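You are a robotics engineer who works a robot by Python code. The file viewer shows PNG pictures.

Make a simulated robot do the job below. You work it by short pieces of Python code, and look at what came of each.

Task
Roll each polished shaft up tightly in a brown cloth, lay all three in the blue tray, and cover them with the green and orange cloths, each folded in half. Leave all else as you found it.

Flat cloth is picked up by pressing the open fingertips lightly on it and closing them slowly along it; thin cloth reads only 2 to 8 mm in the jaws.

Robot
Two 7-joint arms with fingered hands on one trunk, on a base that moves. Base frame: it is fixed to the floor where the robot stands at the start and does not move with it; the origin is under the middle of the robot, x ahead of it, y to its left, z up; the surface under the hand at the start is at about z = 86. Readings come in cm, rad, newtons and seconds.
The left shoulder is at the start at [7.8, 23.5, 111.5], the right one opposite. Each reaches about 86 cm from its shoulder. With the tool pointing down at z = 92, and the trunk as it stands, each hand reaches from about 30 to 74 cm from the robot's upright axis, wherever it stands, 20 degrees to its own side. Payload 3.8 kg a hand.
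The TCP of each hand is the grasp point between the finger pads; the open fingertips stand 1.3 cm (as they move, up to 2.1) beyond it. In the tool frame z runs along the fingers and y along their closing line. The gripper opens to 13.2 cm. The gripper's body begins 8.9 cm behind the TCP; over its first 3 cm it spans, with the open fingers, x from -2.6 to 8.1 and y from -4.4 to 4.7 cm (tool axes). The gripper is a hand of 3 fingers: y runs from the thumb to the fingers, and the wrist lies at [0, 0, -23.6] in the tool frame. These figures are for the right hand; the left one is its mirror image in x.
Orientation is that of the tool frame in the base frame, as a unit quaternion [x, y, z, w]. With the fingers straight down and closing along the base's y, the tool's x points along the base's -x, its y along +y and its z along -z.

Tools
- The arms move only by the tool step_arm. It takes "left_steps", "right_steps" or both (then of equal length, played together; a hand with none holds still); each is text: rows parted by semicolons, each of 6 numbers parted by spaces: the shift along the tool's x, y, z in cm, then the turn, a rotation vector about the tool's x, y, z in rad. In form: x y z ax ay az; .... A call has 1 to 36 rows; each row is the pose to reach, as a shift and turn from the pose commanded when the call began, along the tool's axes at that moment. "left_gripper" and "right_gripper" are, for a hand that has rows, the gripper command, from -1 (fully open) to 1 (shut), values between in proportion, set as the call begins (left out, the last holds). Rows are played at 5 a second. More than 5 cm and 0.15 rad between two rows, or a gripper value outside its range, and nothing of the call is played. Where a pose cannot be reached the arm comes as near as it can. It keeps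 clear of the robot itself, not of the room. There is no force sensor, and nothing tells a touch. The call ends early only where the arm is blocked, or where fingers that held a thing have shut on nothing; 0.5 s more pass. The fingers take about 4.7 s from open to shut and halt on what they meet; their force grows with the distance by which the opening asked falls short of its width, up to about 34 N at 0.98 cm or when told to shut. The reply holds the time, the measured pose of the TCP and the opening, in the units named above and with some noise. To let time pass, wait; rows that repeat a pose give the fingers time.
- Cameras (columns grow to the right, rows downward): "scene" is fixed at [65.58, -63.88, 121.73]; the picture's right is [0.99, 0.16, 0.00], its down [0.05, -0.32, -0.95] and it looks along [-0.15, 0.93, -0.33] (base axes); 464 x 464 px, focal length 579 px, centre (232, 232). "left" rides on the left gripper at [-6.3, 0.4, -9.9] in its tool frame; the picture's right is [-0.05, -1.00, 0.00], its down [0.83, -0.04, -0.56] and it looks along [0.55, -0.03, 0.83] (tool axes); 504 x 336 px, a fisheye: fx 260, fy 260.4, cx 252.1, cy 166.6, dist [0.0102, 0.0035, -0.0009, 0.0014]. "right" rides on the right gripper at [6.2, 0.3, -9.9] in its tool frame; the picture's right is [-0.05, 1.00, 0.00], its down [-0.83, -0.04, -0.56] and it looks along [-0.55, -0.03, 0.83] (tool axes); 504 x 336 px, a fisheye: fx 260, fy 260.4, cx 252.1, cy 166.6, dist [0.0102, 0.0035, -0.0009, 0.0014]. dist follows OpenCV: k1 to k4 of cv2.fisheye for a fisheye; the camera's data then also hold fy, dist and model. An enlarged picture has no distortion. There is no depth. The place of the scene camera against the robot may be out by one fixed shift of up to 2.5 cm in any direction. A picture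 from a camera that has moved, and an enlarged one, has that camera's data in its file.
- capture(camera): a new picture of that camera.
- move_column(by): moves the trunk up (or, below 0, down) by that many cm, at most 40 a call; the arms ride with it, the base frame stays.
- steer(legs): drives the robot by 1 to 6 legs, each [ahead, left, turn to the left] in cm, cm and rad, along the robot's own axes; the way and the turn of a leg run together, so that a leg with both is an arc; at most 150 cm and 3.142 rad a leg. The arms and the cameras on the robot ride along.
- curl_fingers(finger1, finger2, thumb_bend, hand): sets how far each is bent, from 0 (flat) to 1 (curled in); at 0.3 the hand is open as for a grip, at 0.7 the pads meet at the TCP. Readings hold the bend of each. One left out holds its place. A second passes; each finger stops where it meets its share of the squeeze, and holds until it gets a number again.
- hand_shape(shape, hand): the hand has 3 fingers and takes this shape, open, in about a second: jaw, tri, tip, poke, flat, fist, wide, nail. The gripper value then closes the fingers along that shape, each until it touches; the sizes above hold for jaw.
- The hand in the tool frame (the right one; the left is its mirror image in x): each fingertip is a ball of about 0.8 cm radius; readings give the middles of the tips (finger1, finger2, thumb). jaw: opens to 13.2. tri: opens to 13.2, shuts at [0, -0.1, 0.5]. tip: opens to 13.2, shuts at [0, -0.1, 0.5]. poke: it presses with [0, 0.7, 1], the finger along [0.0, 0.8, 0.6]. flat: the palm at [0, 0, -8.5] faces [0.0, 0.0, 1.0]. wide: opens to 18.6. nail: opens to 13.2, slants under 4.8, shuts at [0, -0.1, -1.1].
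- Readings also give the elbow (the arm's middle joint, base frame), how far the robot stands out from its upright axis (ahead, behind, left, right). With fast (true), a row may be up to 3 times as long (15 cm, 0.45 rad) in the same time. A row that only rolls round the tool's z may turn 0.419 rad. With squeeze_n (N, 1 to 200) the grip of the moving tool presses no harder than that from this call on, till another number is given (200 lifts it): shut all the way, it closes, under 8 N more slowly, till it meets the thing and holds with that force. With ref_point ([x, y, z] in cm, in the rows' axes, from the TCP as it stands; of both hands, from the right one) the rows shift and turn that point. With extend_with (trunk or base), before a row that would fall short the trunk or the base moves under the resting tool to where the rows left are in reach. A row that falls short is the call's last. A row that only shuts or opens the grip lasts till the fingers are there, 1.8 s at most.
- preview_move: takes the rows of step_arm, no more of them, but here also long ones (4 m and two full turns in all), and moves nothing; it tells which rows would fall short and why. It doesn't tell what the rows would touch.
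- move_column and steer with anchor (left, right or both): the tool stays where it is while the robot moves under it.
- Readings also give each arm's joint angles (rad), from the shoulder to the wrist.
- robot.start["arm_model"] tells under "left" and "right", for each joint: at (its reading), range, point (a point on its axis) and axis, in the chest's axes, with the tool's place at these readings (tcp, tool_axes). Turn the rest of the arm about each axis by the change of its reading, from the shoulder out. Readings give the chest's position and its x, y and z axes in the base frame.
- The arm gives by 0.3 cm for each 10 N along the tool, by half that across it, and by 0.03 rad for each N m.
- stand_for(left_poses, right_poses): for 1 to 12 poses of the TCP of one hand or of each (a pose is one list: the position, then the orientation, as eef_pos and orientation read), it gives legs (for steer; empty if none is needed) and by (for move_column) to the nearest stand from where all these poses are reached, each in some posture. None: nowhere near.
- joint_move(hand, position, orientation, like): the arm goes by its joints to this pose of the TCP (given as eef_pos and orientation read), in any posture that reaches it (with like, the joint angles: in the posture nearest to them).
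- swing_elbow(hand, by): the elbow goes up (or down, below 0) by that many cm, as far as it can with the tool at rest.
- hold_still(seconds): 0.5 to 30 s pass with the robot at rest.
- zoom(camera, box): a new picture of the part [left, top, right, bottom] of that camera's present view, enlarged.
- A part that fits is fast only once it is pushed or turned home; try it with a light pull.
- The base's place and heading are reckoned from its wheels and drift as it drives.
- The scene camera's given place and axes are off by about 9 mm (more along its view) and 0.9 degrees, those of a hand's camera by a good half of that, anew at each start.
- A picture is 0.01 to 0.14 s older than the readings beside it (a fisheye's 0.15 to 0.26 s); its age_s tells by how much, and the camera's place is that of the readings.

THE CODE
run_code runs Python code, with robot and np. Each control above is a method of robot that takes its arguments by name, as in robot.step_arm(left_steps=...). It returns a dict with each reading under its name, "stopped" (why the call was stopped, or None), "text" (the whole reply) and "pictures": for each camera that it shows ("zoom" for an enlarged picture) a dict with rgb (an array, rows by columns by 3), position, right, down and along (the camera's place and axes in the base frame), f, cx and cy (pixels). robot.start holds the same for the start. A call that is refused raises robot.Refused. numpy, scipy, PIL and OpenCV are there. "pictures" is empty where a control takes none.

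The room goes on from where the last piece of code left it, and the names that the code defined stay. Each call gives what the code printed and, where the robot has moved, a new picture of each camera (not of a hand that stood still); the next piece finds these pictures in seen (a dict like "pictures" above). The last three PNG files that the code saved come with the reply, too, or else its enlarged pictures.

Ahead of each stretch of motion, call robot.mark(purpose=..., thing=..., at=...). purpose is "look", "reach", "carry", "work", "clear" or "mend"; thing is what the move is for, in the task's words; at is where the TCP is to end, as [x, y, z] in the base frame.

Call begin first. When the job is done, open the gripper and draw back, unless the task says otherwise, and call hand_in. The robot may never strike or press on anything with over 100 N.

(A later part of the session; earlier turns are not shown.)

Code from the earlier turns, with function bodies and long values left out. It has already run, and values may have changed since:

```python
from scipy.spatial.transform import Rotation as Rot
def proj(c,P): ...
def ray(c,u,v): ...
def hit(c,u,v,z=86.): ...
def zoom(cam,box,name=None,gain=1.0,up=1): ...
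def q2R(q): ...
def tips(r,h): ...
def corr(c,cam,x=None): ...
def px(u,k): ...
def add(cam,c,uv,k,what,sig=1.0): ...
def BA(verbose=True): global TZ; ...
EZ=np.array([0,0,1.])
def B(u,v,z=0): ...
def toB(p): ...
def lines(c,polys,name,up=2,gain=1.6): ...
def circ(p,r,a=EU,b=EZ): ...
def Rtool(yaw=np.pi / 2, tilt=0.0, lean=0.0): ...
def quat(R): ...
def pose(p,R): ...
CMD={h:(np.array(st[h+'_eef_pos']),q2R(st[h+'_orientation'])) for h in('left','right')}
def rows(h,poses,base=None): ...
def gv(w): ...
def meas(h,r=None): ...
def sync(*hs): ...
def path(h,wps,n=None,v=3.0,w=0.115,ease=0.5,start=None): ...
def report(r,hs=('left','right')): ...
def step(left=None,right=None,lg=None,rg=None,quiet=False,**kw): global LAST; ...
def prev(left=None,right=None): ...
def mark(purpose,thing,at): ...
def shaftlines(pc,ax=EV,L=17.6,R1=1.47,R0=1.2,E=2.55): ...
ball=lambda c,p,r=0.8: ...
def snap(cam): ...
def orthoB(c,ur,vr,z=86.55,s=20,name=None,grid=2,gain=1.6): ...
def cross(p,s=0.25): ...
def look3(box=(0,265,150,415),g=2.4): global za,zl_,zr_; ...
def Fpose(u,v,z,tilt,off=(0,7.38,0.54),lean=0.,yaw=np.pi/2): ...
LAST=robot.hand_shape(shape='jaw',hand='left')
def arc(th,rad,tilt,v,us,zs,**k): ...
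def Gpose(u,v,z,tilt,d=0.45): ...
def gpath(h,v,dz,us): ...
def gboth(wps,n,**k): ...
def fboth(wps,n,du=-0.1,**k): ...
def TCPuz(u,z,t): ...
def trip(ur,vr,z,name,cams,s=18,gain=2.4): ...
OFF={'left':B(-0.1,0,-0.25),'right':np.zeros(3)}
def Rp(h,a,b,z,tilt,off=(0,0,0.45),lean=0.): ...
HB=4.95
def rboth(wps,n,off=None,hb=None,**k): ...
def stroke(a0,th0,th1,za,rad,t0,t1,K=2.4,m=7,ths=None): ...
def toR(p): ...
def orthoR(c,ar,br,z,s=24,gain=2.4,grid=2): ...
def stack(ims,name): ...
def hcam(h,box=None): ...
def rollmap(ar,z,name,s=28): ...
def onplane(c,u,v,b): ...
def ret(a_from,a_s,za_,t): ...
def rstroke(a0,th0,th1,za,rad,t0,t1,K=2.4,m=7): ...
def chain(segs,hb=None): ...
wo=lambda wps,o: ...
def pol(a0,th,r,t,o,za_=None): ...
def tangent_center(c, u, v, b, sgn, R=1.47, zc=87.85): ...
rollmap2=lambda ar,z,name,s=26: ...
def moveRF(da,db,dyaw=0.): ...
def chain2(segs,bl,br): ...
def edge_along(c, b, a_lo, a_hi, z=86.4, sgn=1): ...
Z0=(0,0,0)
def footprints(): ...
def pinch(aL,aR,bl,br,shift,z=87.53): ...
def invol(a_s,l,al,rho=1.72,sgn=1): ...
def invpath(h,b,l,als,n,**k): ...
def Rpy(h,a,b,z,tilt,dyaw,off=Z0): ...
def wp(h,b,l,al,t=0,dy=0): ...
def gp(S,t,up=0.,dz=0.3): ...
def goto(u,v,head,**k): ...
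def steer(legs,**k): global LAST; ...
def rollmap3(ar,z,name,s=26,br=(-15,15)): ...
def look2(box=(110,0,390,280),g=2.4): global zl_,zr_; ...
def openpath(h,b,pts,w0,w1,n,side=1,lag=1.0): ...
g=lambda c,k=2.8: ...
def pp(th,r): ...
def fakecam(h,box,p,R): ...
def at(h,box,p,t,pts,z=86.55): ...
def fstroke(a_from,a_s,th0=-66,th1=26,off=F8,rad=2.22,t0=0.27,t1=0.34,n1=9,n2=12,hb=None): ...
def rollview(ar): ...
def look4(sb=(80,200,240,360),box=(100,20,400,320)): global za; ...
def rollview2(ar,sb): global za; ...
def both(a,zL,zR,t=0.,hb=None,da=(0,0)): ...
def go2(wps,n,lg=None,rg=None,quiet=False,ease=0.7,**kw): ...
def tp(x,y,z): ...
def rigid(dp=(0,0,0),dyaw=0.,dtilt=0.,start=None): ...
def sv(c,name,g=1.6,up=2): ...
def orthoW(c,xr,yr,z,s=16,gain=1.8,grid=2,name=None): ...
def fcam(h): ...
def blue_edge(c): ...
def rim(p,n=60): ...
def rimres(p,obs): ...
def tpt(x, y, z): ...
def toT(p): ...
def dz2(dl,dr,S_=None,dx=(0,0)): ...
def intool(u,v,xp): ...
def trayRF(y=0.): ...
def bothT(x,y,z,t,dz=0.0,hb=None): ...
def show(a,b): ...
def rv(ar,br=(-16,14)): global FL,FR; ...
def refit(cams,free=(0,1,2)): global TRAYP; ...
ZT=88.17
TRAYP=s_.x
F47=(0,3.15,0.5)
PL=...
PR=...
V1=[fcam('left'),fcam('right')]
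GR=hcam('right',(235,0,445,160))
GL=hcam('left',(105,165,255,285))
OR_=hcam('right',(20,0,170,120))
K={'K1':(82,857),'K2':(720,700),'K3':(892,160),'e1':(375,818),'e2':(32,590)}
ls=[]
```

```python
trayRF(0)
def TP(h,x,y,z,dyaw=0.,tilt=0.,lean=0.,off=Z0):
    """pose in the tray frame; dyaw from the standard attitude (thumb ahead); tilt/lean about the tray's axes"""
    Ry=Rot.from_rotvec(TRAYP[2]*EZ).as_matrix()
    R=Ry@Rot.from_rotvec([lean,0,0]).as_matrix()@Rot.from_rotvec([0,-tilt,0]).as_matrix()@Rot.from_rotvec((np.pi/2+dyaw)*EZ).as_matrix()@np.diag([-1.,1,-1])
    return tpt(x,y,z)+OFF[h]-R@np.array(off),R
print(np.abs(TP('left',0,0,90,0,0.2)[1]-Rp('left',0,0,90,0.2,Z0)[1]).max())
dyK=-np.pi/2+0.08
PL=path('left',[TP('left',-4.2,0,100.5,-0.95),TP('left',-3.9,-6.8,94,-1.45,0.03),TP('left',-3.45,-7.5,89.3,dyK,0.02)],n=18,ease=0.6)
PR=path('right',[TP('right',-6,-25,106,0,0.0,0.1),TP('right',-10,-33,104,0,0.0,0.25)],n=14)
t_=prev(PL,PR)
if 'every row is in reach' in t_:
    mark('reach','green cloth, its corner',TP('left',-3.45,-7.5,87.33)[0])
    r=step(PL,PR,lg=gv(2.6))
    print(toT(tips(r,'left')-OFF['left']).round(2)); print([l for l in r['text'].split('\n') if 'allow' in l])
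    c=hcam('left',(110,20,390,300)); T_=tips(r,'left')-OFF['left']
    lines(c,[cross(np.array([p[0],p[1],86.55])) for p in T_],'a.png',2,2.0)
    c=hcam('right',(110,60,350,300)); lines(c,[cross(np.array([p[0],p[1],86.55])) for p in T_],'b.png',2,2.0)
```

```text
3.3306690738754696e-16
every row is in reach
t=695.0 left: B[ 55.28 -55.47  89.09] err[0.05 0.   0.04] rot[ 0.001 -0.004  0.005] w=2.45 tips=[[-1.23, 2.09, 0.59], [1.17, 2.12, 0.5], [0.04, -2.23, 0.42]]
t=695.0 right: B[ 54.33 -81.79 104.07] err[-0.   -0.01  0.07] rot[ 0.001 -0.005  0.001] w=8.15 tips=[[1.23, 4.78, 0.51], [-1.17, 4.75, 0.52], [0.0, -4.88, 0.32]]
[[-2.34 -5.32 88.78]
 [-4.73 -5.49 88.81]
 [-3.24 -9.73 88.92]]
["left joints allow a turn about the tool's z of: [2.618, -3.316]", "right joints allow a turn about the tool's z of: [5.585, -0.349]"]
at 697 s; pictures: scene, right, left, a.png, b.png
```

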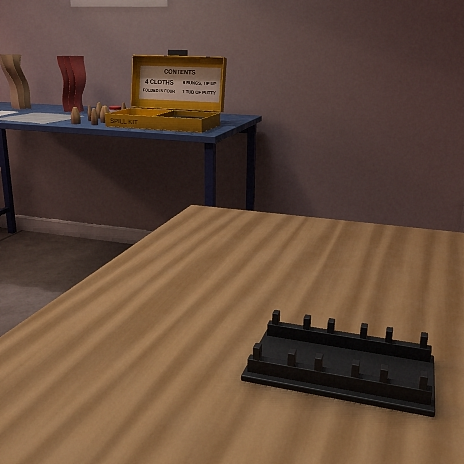

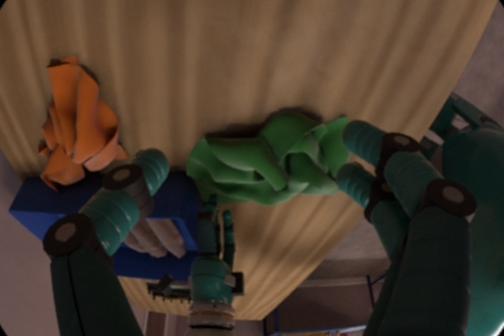

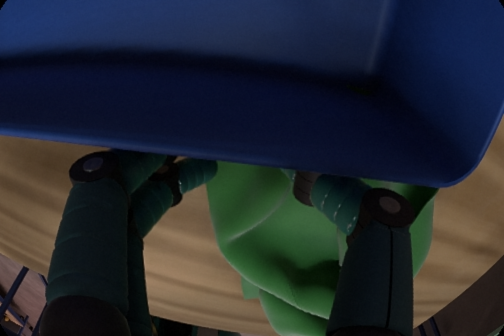

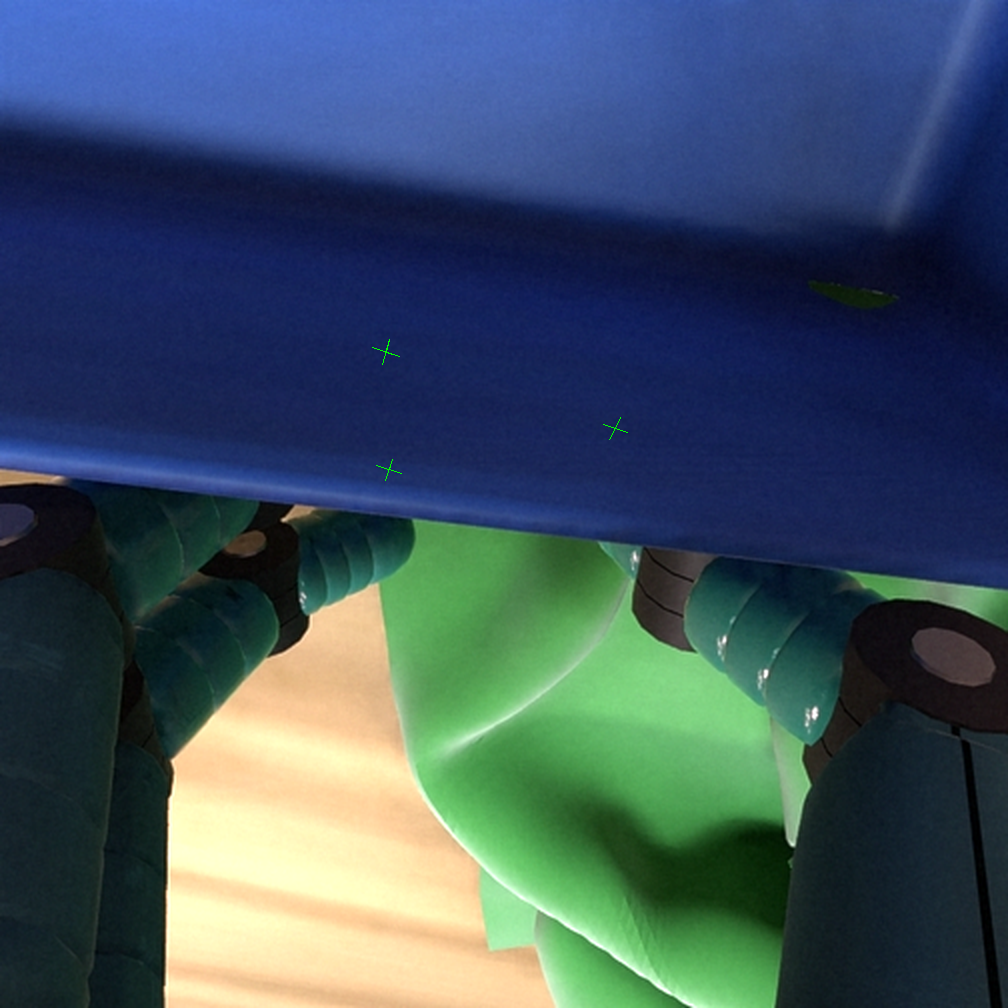

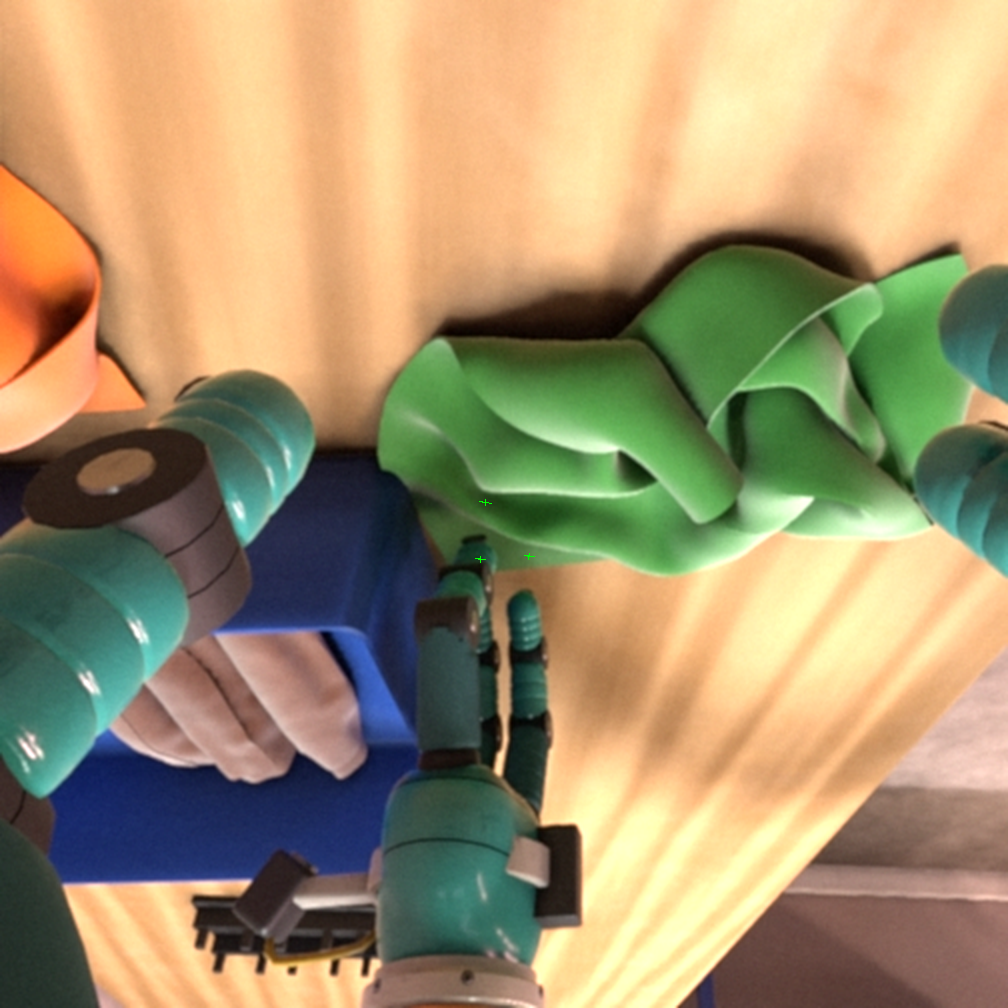

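```python
r=step(left=path('left',[TP('left',-3.45,-7.75,87.4,dyK,0.01)],n=4,ease=1))
mark('work','green cloth, spread it out',TP('left',-12,10,120)[0])
r=step(left=path('left',[TP('left',-3.4,-8.75,87.4,dyK,0.01)],n=8,ease=0)+[TP('left',-3.4,-8.75,87.4,dyK,0.01)],lg=1,squeeze_n=7)
r=step(left=path('left',[TP('left',-4.8,-8.4,93.0,dyK,0.01)],n=6,ease=0.9))
zoom('left',(110,20,390,300),'a.png',2.0,1.8); zoom('right',(110,60,350,300),'b.png',2.0,1.8)
```

```text
t=701.8 left: B[ 55.2  -55.71  87.46] err[-0.08  0.    0.31] rot[ 0.001 -0.008  0.003] w=2.48 tips=[[-1.23, 2.09, 0.59], [1.17, 2.12, 0.5], [0.04, -2.23, 0.42]]
t=704.1 left: B[ 55.52 -56.63  87.5 ] err[-0.03  0.05  0.35] rot[-0.001 -0.01   0.005] w=0.0 tips=[[-1.2, 0.42, 0.58], [1.24, 0.44, 0.61], [-0.02, -0.95, 0.54]]
t=706.1 left: B[ 54.07 -56.65  92.84] err[-0.03 -0.01  0.09] rot[-0.001 -0.008  0.005] w=0.0 tips=[[-1.2, 0.32, 0.44], [1.24, 0.44, 0.46], [0.02, -0.63, 0.4]]
at 708 s; pictures: scene, left, a.png, b.png
```

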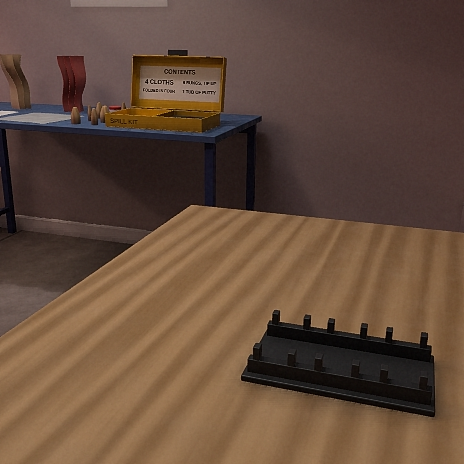

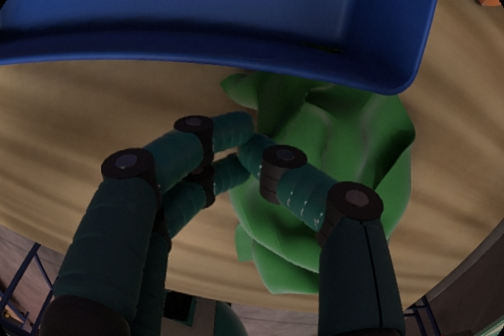

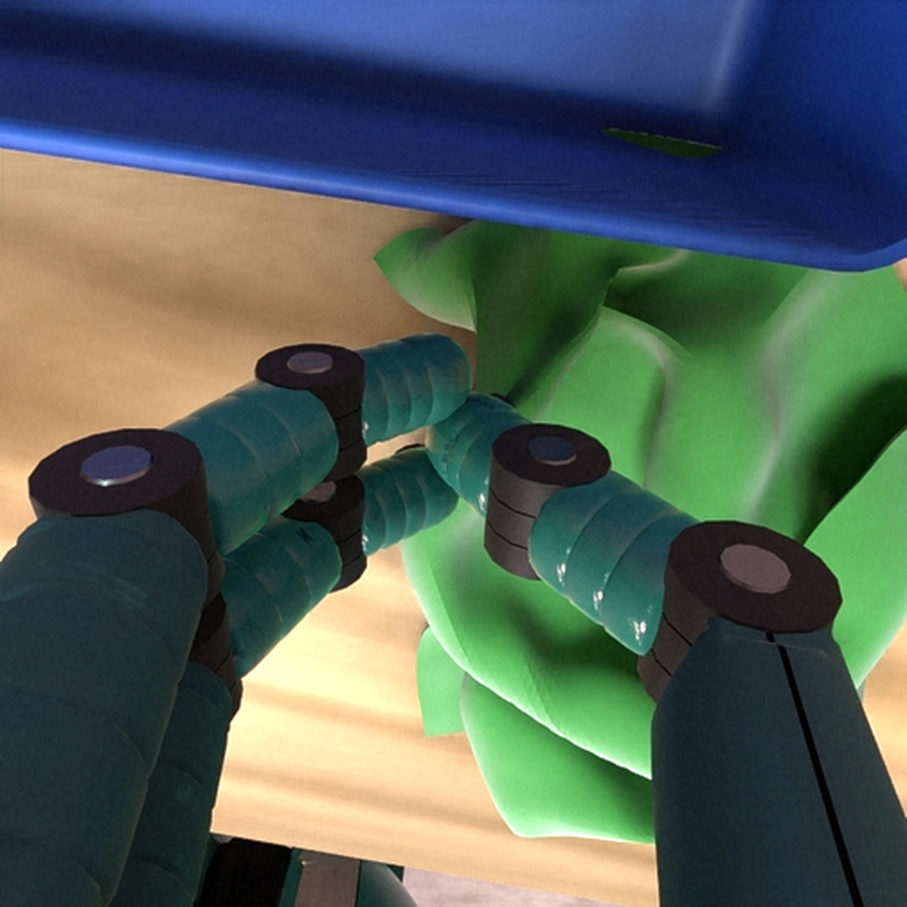

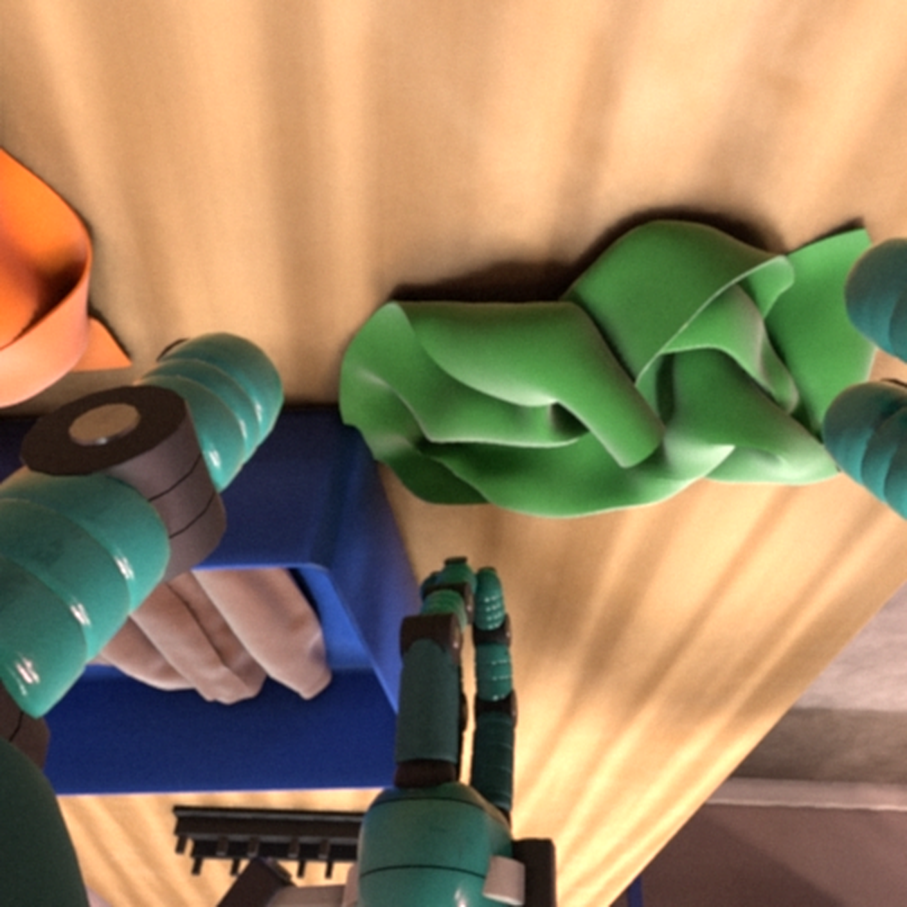

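```python
def hitx(c,u,v,x):
    o=toT(c['position']); d=toT(np.array(c['position'])+ray(c,u,v))-o; return o+d*(x-o[0])/d[0]
def hity(c,u,v,y):
    o=toT(c['position']); d=toT(np.array(c['position'])+ray(c,u,v))-o; return o+d*(y-o[1])/d[1]
c=hcam('left',(110,20,390,300))
for u,v in((604,128),(660,140),(722,149),(700,157)): print(hitx(c,u/1.8,v/1.8,0.05).round(2))
c1=hcam('left',(270,15,370,115)); sv(c1,'a.png',3.5,2)
c2=hcam('left',(205,50,345,190)); sv(c2,'b.png',2.6,2)
c3=hcam('right',(180,130,280,230)); sv(c3,'c.png',2.4,2)
print(toT(c['position']))
```

```text
[  0.05 -10.94  87.64]
[  0.05 -11.98  88.28]
[  0.05 -13.35  88.05]
[  0.05 -12.19  90.28]
[  1.25377245  -7.74993229 103.24835829]
at 715 s; pictures: a.png, b.png, c.png
```

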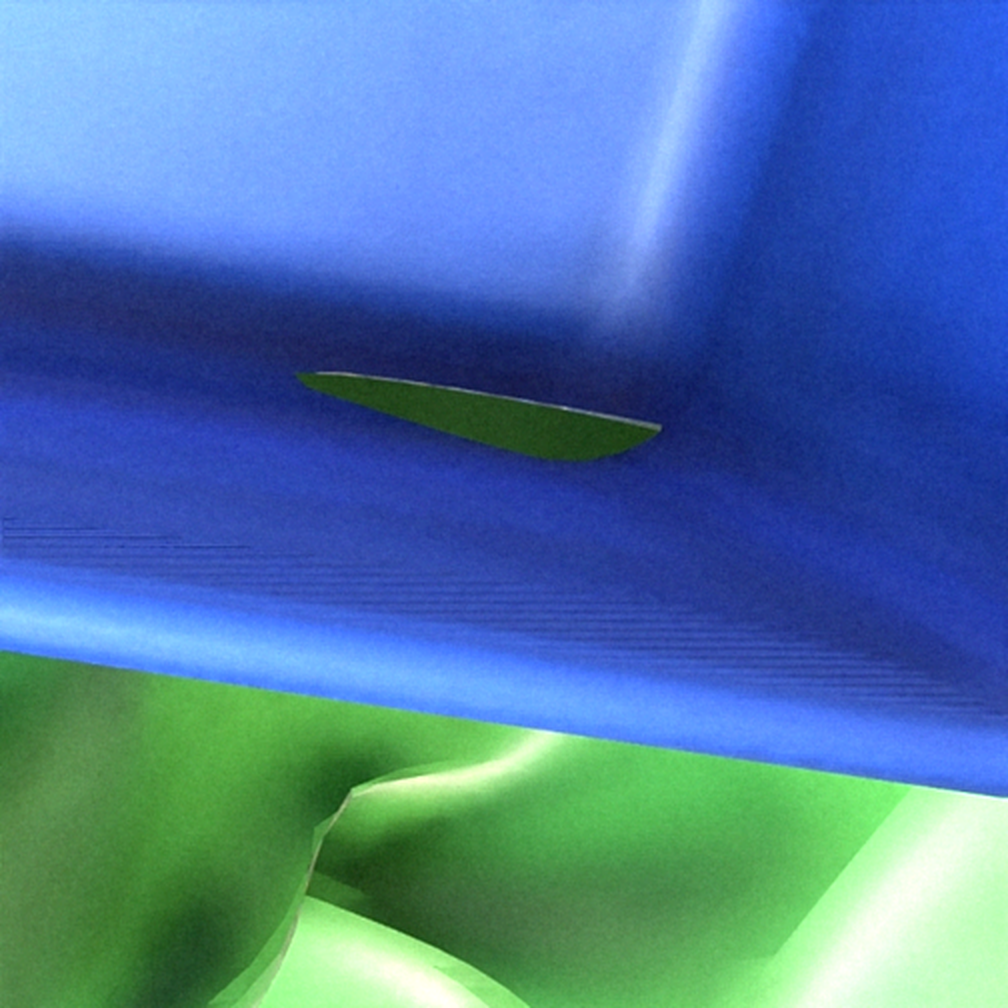

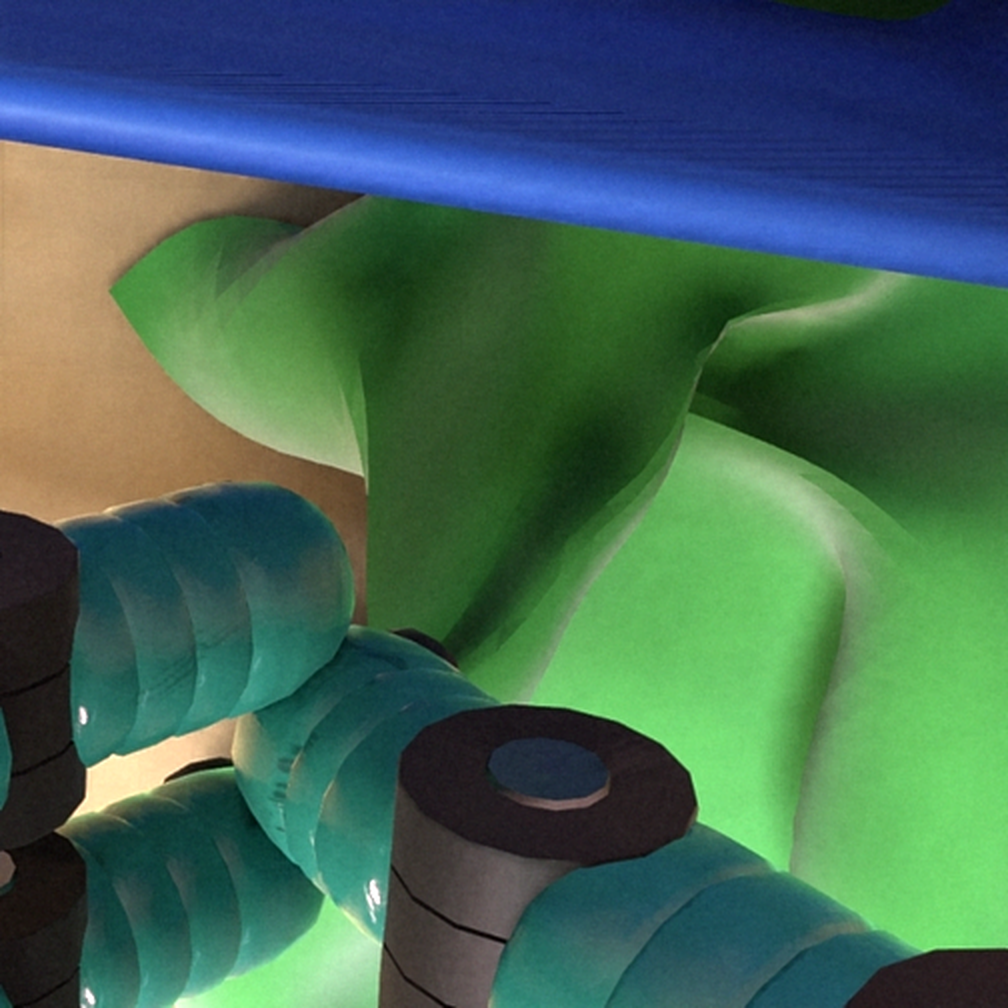

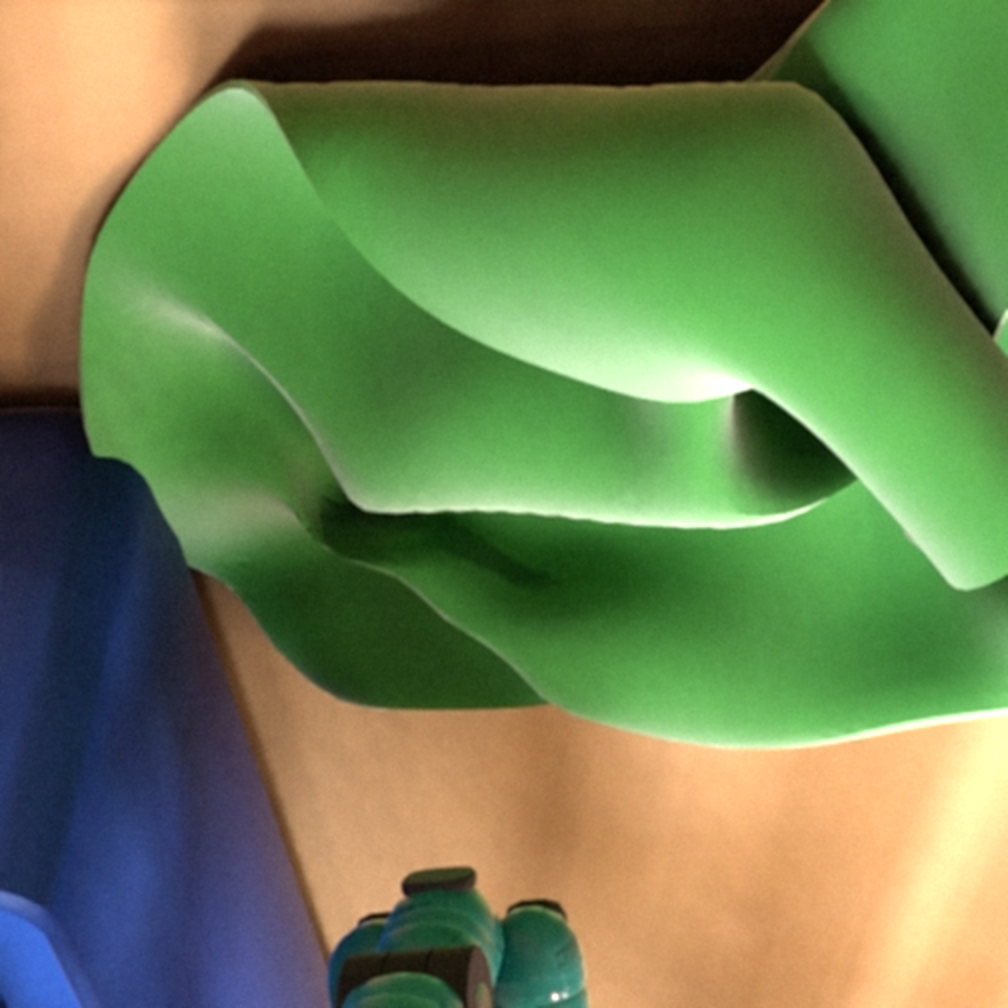

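```python
print('corner tip',toT(hit(c2,55,145,86.7)).round(2),'curl',toT(hit(c2,120,108,87.2)).round(2),toT(hit(c2,180,236,87.5)).round(2))
for z in(88,89,90): print(z,'overhang',toT(hit(c2,183,250,z)).round(2),'crest',toT(hit(c2,365,163,z)).round(2),toT(hit(c2,268,348,z)).round(2))
for y in(-7,-7.5,-8): print(y,hity(c3,170,350,y).round(2),hity(c3,215,355,y).round(2),hity(c3,272,352,y).round(2))
print(hity(c3,150,260,-11).round(2),toT(hit(c3,95,284,86.9)).round(2),hity(c3,46,228,-13.8).round(2))
orthoR(c2,(-10,1),(-14,-2),88.0,s=70,gain=2.6,grid=1).save('a.png')
```

```text
corner tip [-3.54 -6.33 86.7 ] curl [-2.56 -7.5  87.2 ] [-4.71 -8.94 87.5 ]
88 overhang [-4.79 -9.   88.  ] crest [ -2.7  -11.99  88.  ] [ -6.64 -11.04  88.  ]
89 overhang [-4.39 -8.92 89.  ] crest [ -2.44 -11.71  89.  ] [ -6.12 -10.83  89.  ]
90 overhang [-4.   -8.83 90.  ] crest [ -2.18 -11.43  90.  ] [ -5.6  -10.61  90.  ]
-7 [-2.27 -7.   87.65] [-3.79 -7.   87.89] [-5.68 -7.   87.82]
-7.5 [-2.39 -7.5  88.  ] [-3.89 -7.5  88.23] [-5.75 -7.5  88.16]
-8 [-2.51 -8.   88.35] [-3.99 -8.   88.58] [-5.82 -8.   88.51]
[ -2.22 -11.    87.03] [-0.2  -9.69 86.9 ] [  0.22 -13.8   88.  ]
at 715 s; pictures: a.png
```

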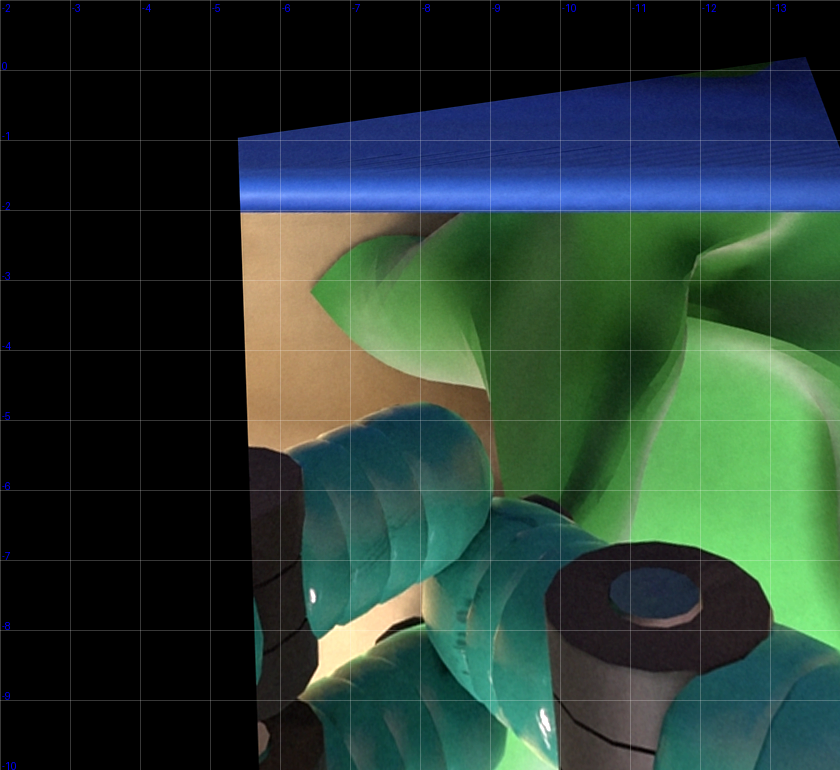

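```python
mark('mend','green cloth, its corner',TP('left',-3.45,-9.4,87.45)[0])
r=step(left=path('left',[TP('left',-4.2,-7.9,92.5,dyK,0.01),TP('left',-3.5,-7.5,90.3,dyK,0.01),TP('left',-3.45,-7.5,87.48,dyK,0.01)],n=12,ease=0.7),lg=gv(3.7))
zoom('right',(180,130,280,230),'a.png',2.4,1.8)
r=step(left=path('left',[TP('left',-3.3,-9.25,87.48,dyK,0.01)],n=10,ease=0)+[TP('left',-3.3,-9.25,87.48,dyK,0.01)],lg=1,squeeze_n=9)
r=step(left=path('left',[TP('left',-2.7,-10.3,90.0,dyK,0.12)],n=4,ease=0.9))
zoom('right',(180,130,280,230),'b.png',2.4,1.8); zoom('left',(140,20,400,280),'c.png',2.6,1.8)
```

```text
t=717.7 left: B[ 55.18 -55.41  87.37] err[-0.05  0.06  0.14] rot[-0.001 -0.006  0.005] w=3.82 tips=[[-1.24, 2.62, 0.53], [1.19, 2.58, 0.49], [-0.06, -2.78, 0.35]]
t=721.8 left: B[ 55.74 -57.08  87.49] err[-0.01  0.07  0.26] rot[ 0.001 -0.006  0.005] w=0.0 tips=[[-1.18, 0.44, 0.52], [1.21, 0.44, 0.56], [0.0, -0.94, 0.32]]
t=723.3 left: B[ 56.55 -58.08  89.67] err[-0.01 -0.04 -0.08] rot[-0.    -0.     0.003] w=0.0 tips=[[-1.24, 0.51, 0.51], [1.2, 0.24, 0.62], [0.0, -0.94, 0.32]]
at 725 s; pictures: scene, left, a.png, b.png, c.png
```

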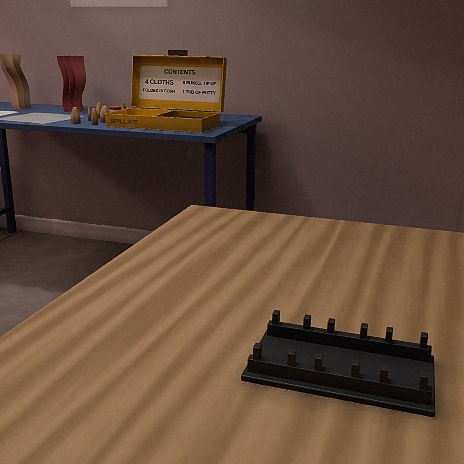

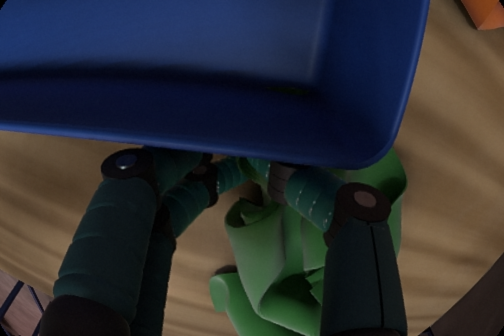

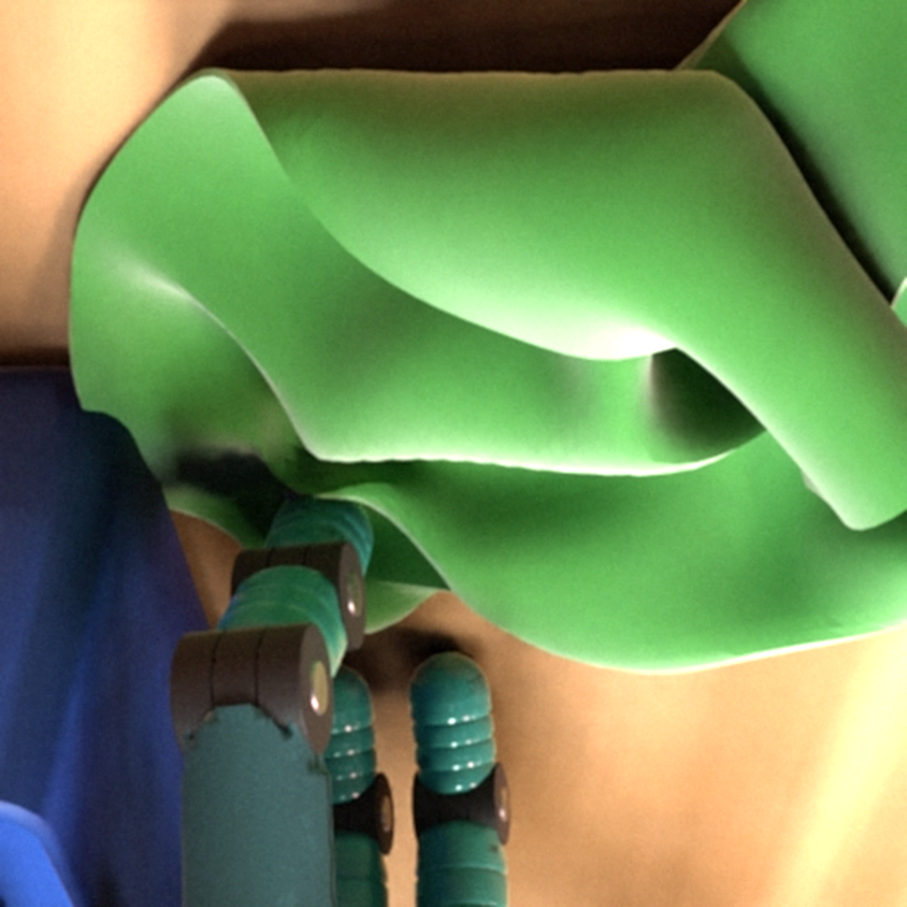

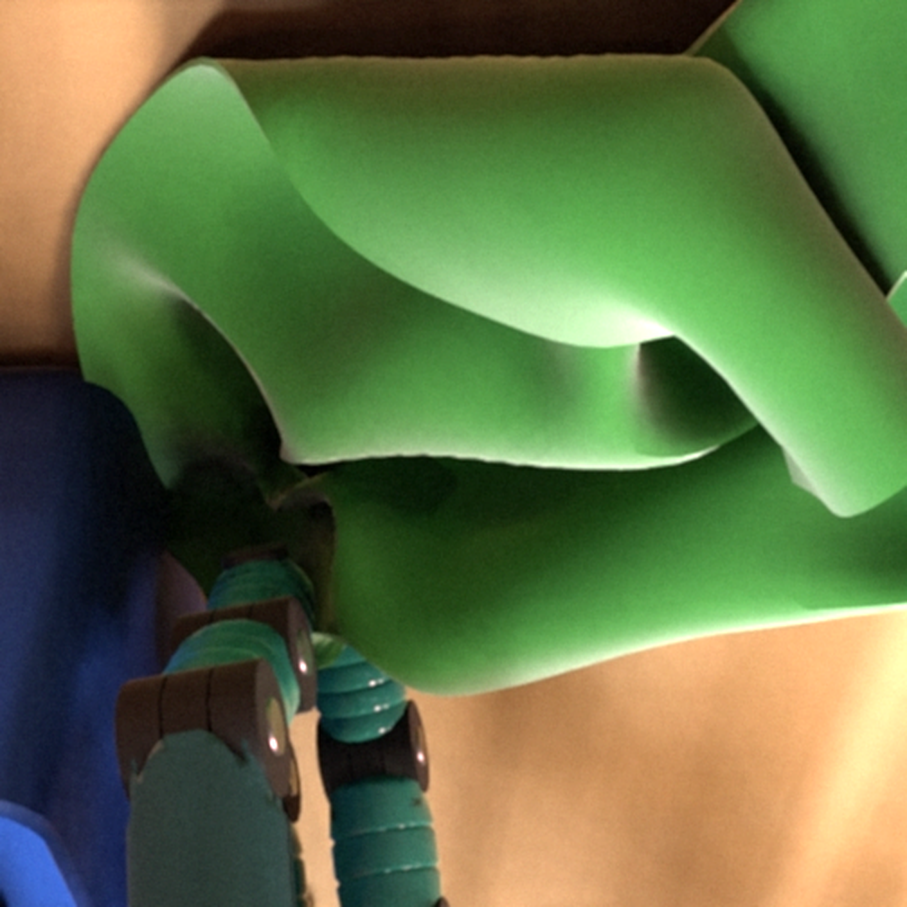

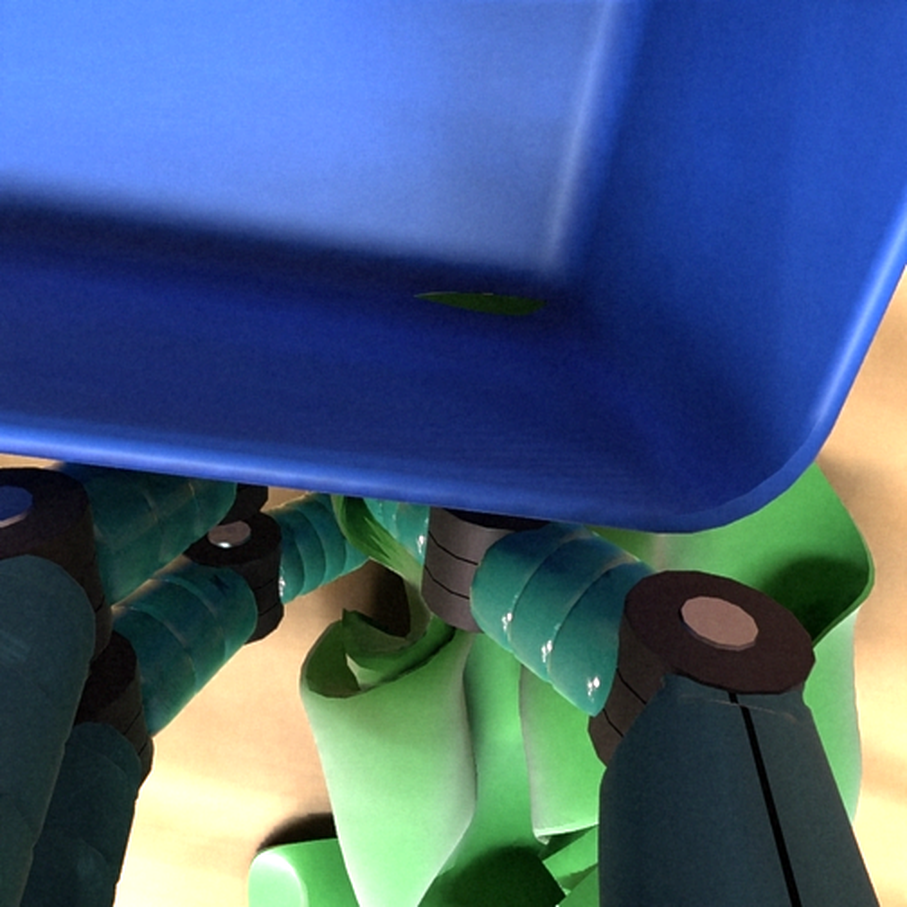

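```python
mark('work','green cloth, lift it free of the tray',TP('left',-1,-11.8,104)[0])
r=step(left=path('left',[TP('left',-2.7,-11.6,93.5,dyK,0.12)],n=6,ease=0.8))
zoom('right',(160,130,280,250),'b.png',2.4,1.8); zoom('left',(140,20,400,280),'c.png',2.6,1.8)
```

```text
t=727.5 left: B[ 56.89 -59.25  93.18] err[ 0.06  0.06 -0.07] rot[ 0.002 -0.004  0.003] w=0.0 tips=[[-1.23, 0.04, 0.38], [1.25, 0.51, 0.65], [0.01, -0.76, 0.36]]
at 729 s; pictures: scene, left, b.png, c.png
```

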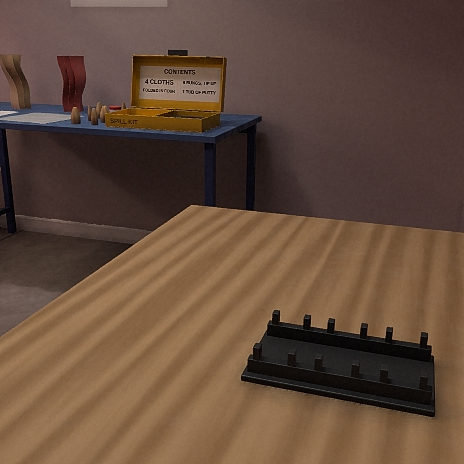

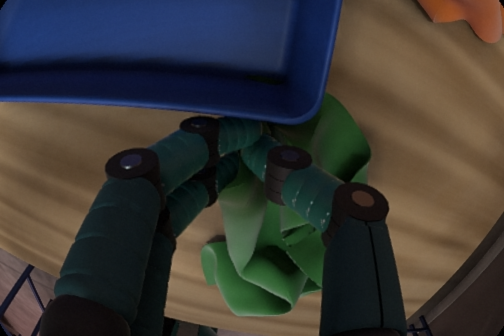

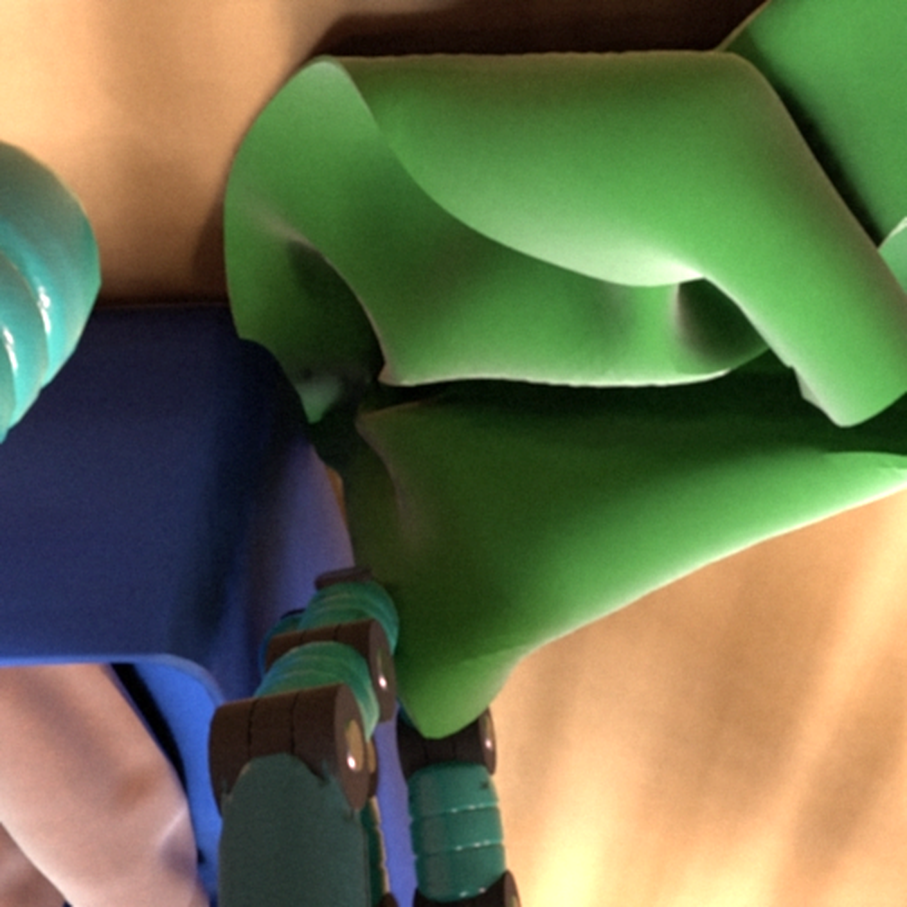

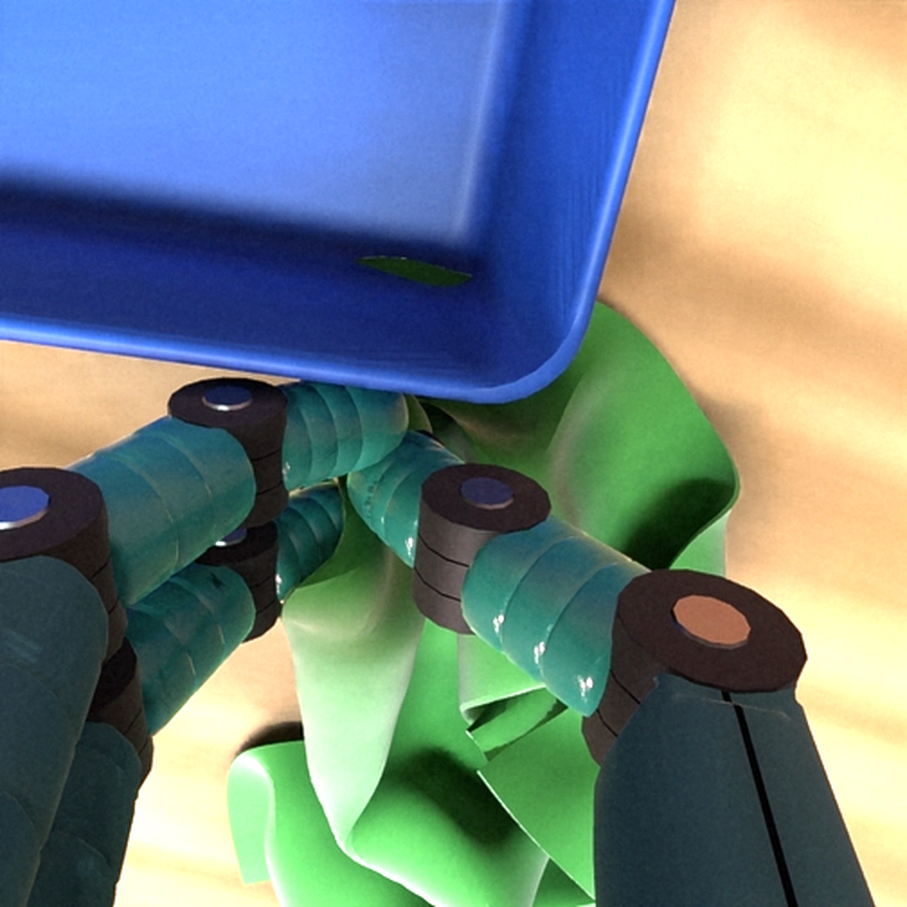

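```python
r=step(left=path('left',[TP('left',-2.65,-11.8,96.3,dyK,0.12),TP('left',-1.6,-11.9,97.3,dyK,0.1)],n=8,ease=0.6),squeeze_n=14)
zoom('right',(160,140,290,270),'b.png',2.4,1.8); zoom('left',(140,20,400,280),'c.png',2.6,1.8)
```

```text
t=731.2 left: B[ 57.89 -59.38  97.16] err[-0.08 -0.    0.11] rot[-0.004 -0.002  0.003] w=0.0 tips=[[-1.16, -0.02, 0.29], [1.18, 0.42, 0.67], [0.0, -0.59, 0.28]]
at 732 s; pictures: scene, left, b.png, c.png
```

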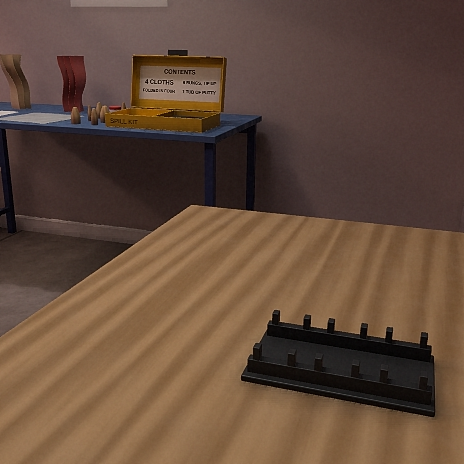

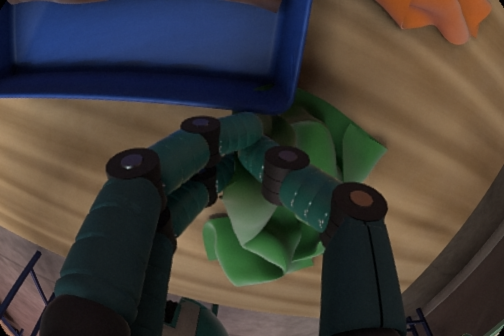

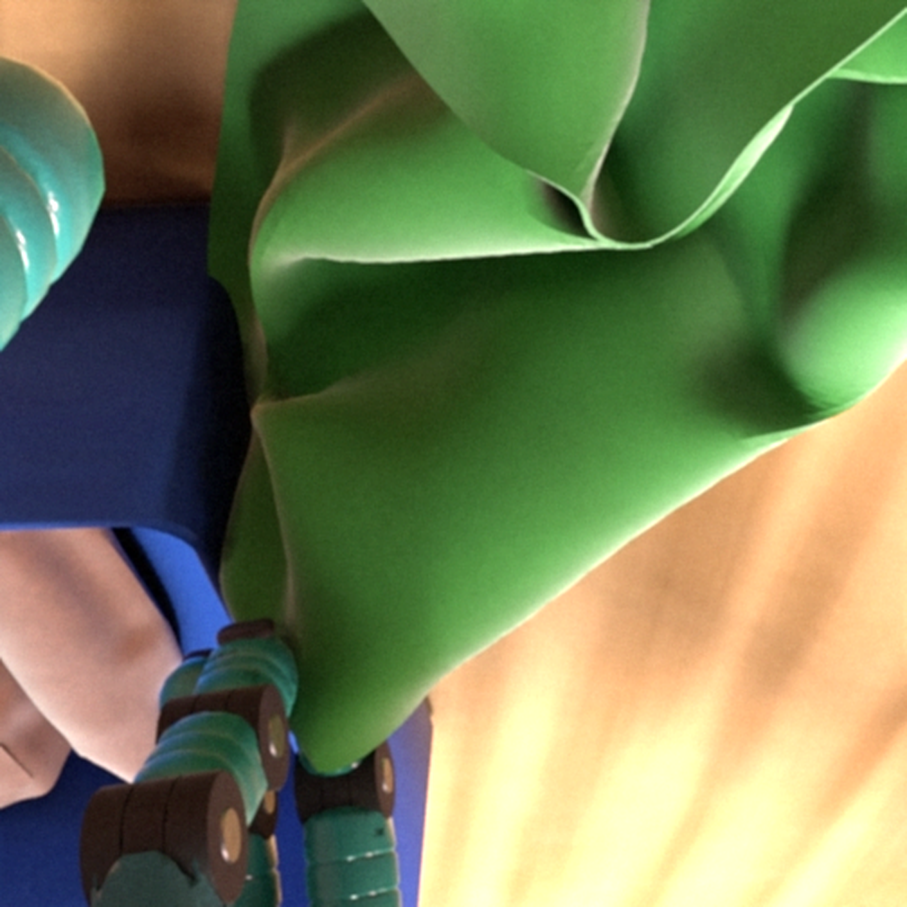

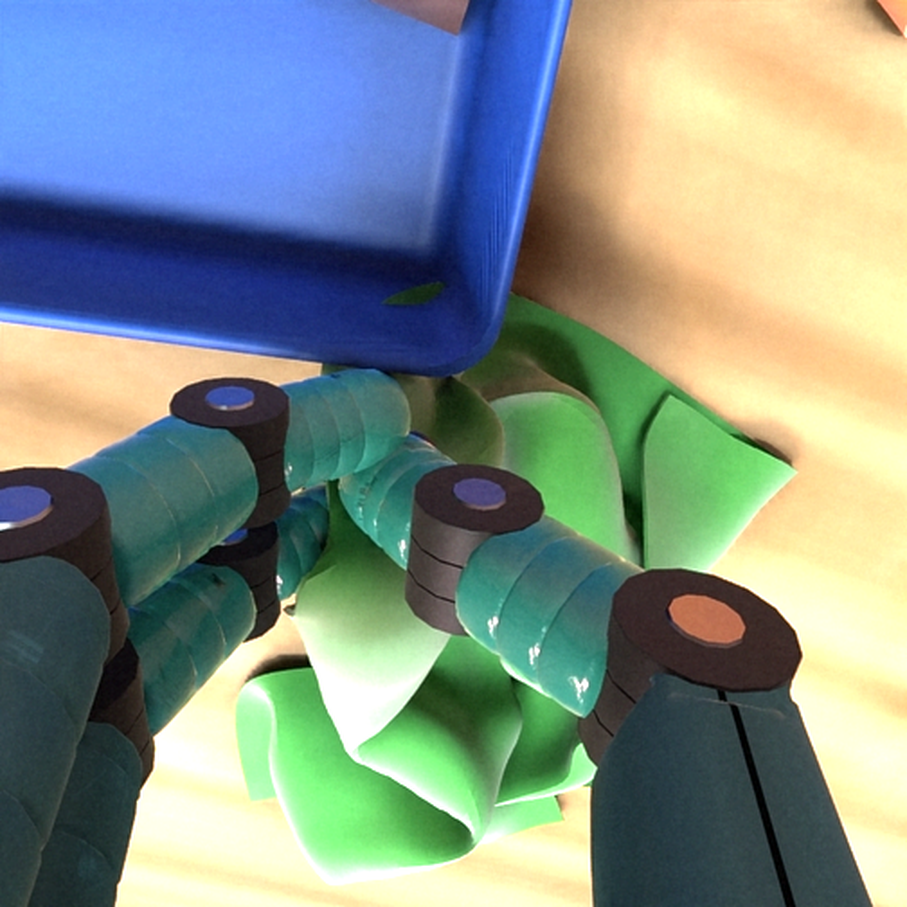

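```python
r=step(left=path('left',[TP('left',-0.4,-11.9,99.5,dyK,0.1),TP('left',-0.2,-11.9,107.5,dyK,0.12)],n=14,ease=0.5))
zoom('right',(140,150,320,330),'b.png',2.4,1.8); zoom('left',(140,0,400,260),'c.png',2.4,1.8)
```

```text
t=735.1 left: B[ 59.39 -59.12 106.96] err[ 0.05 -0.04 -0.29] rot[0.004 0.    0.005] w=0.0 tips=[[-1.16, -0.02, 0.29], [1.18, 0.42, 0.67], [0.04, -0.59, 0.41]]
at 736 s; pictures: scene, left, b.png, c.png
```

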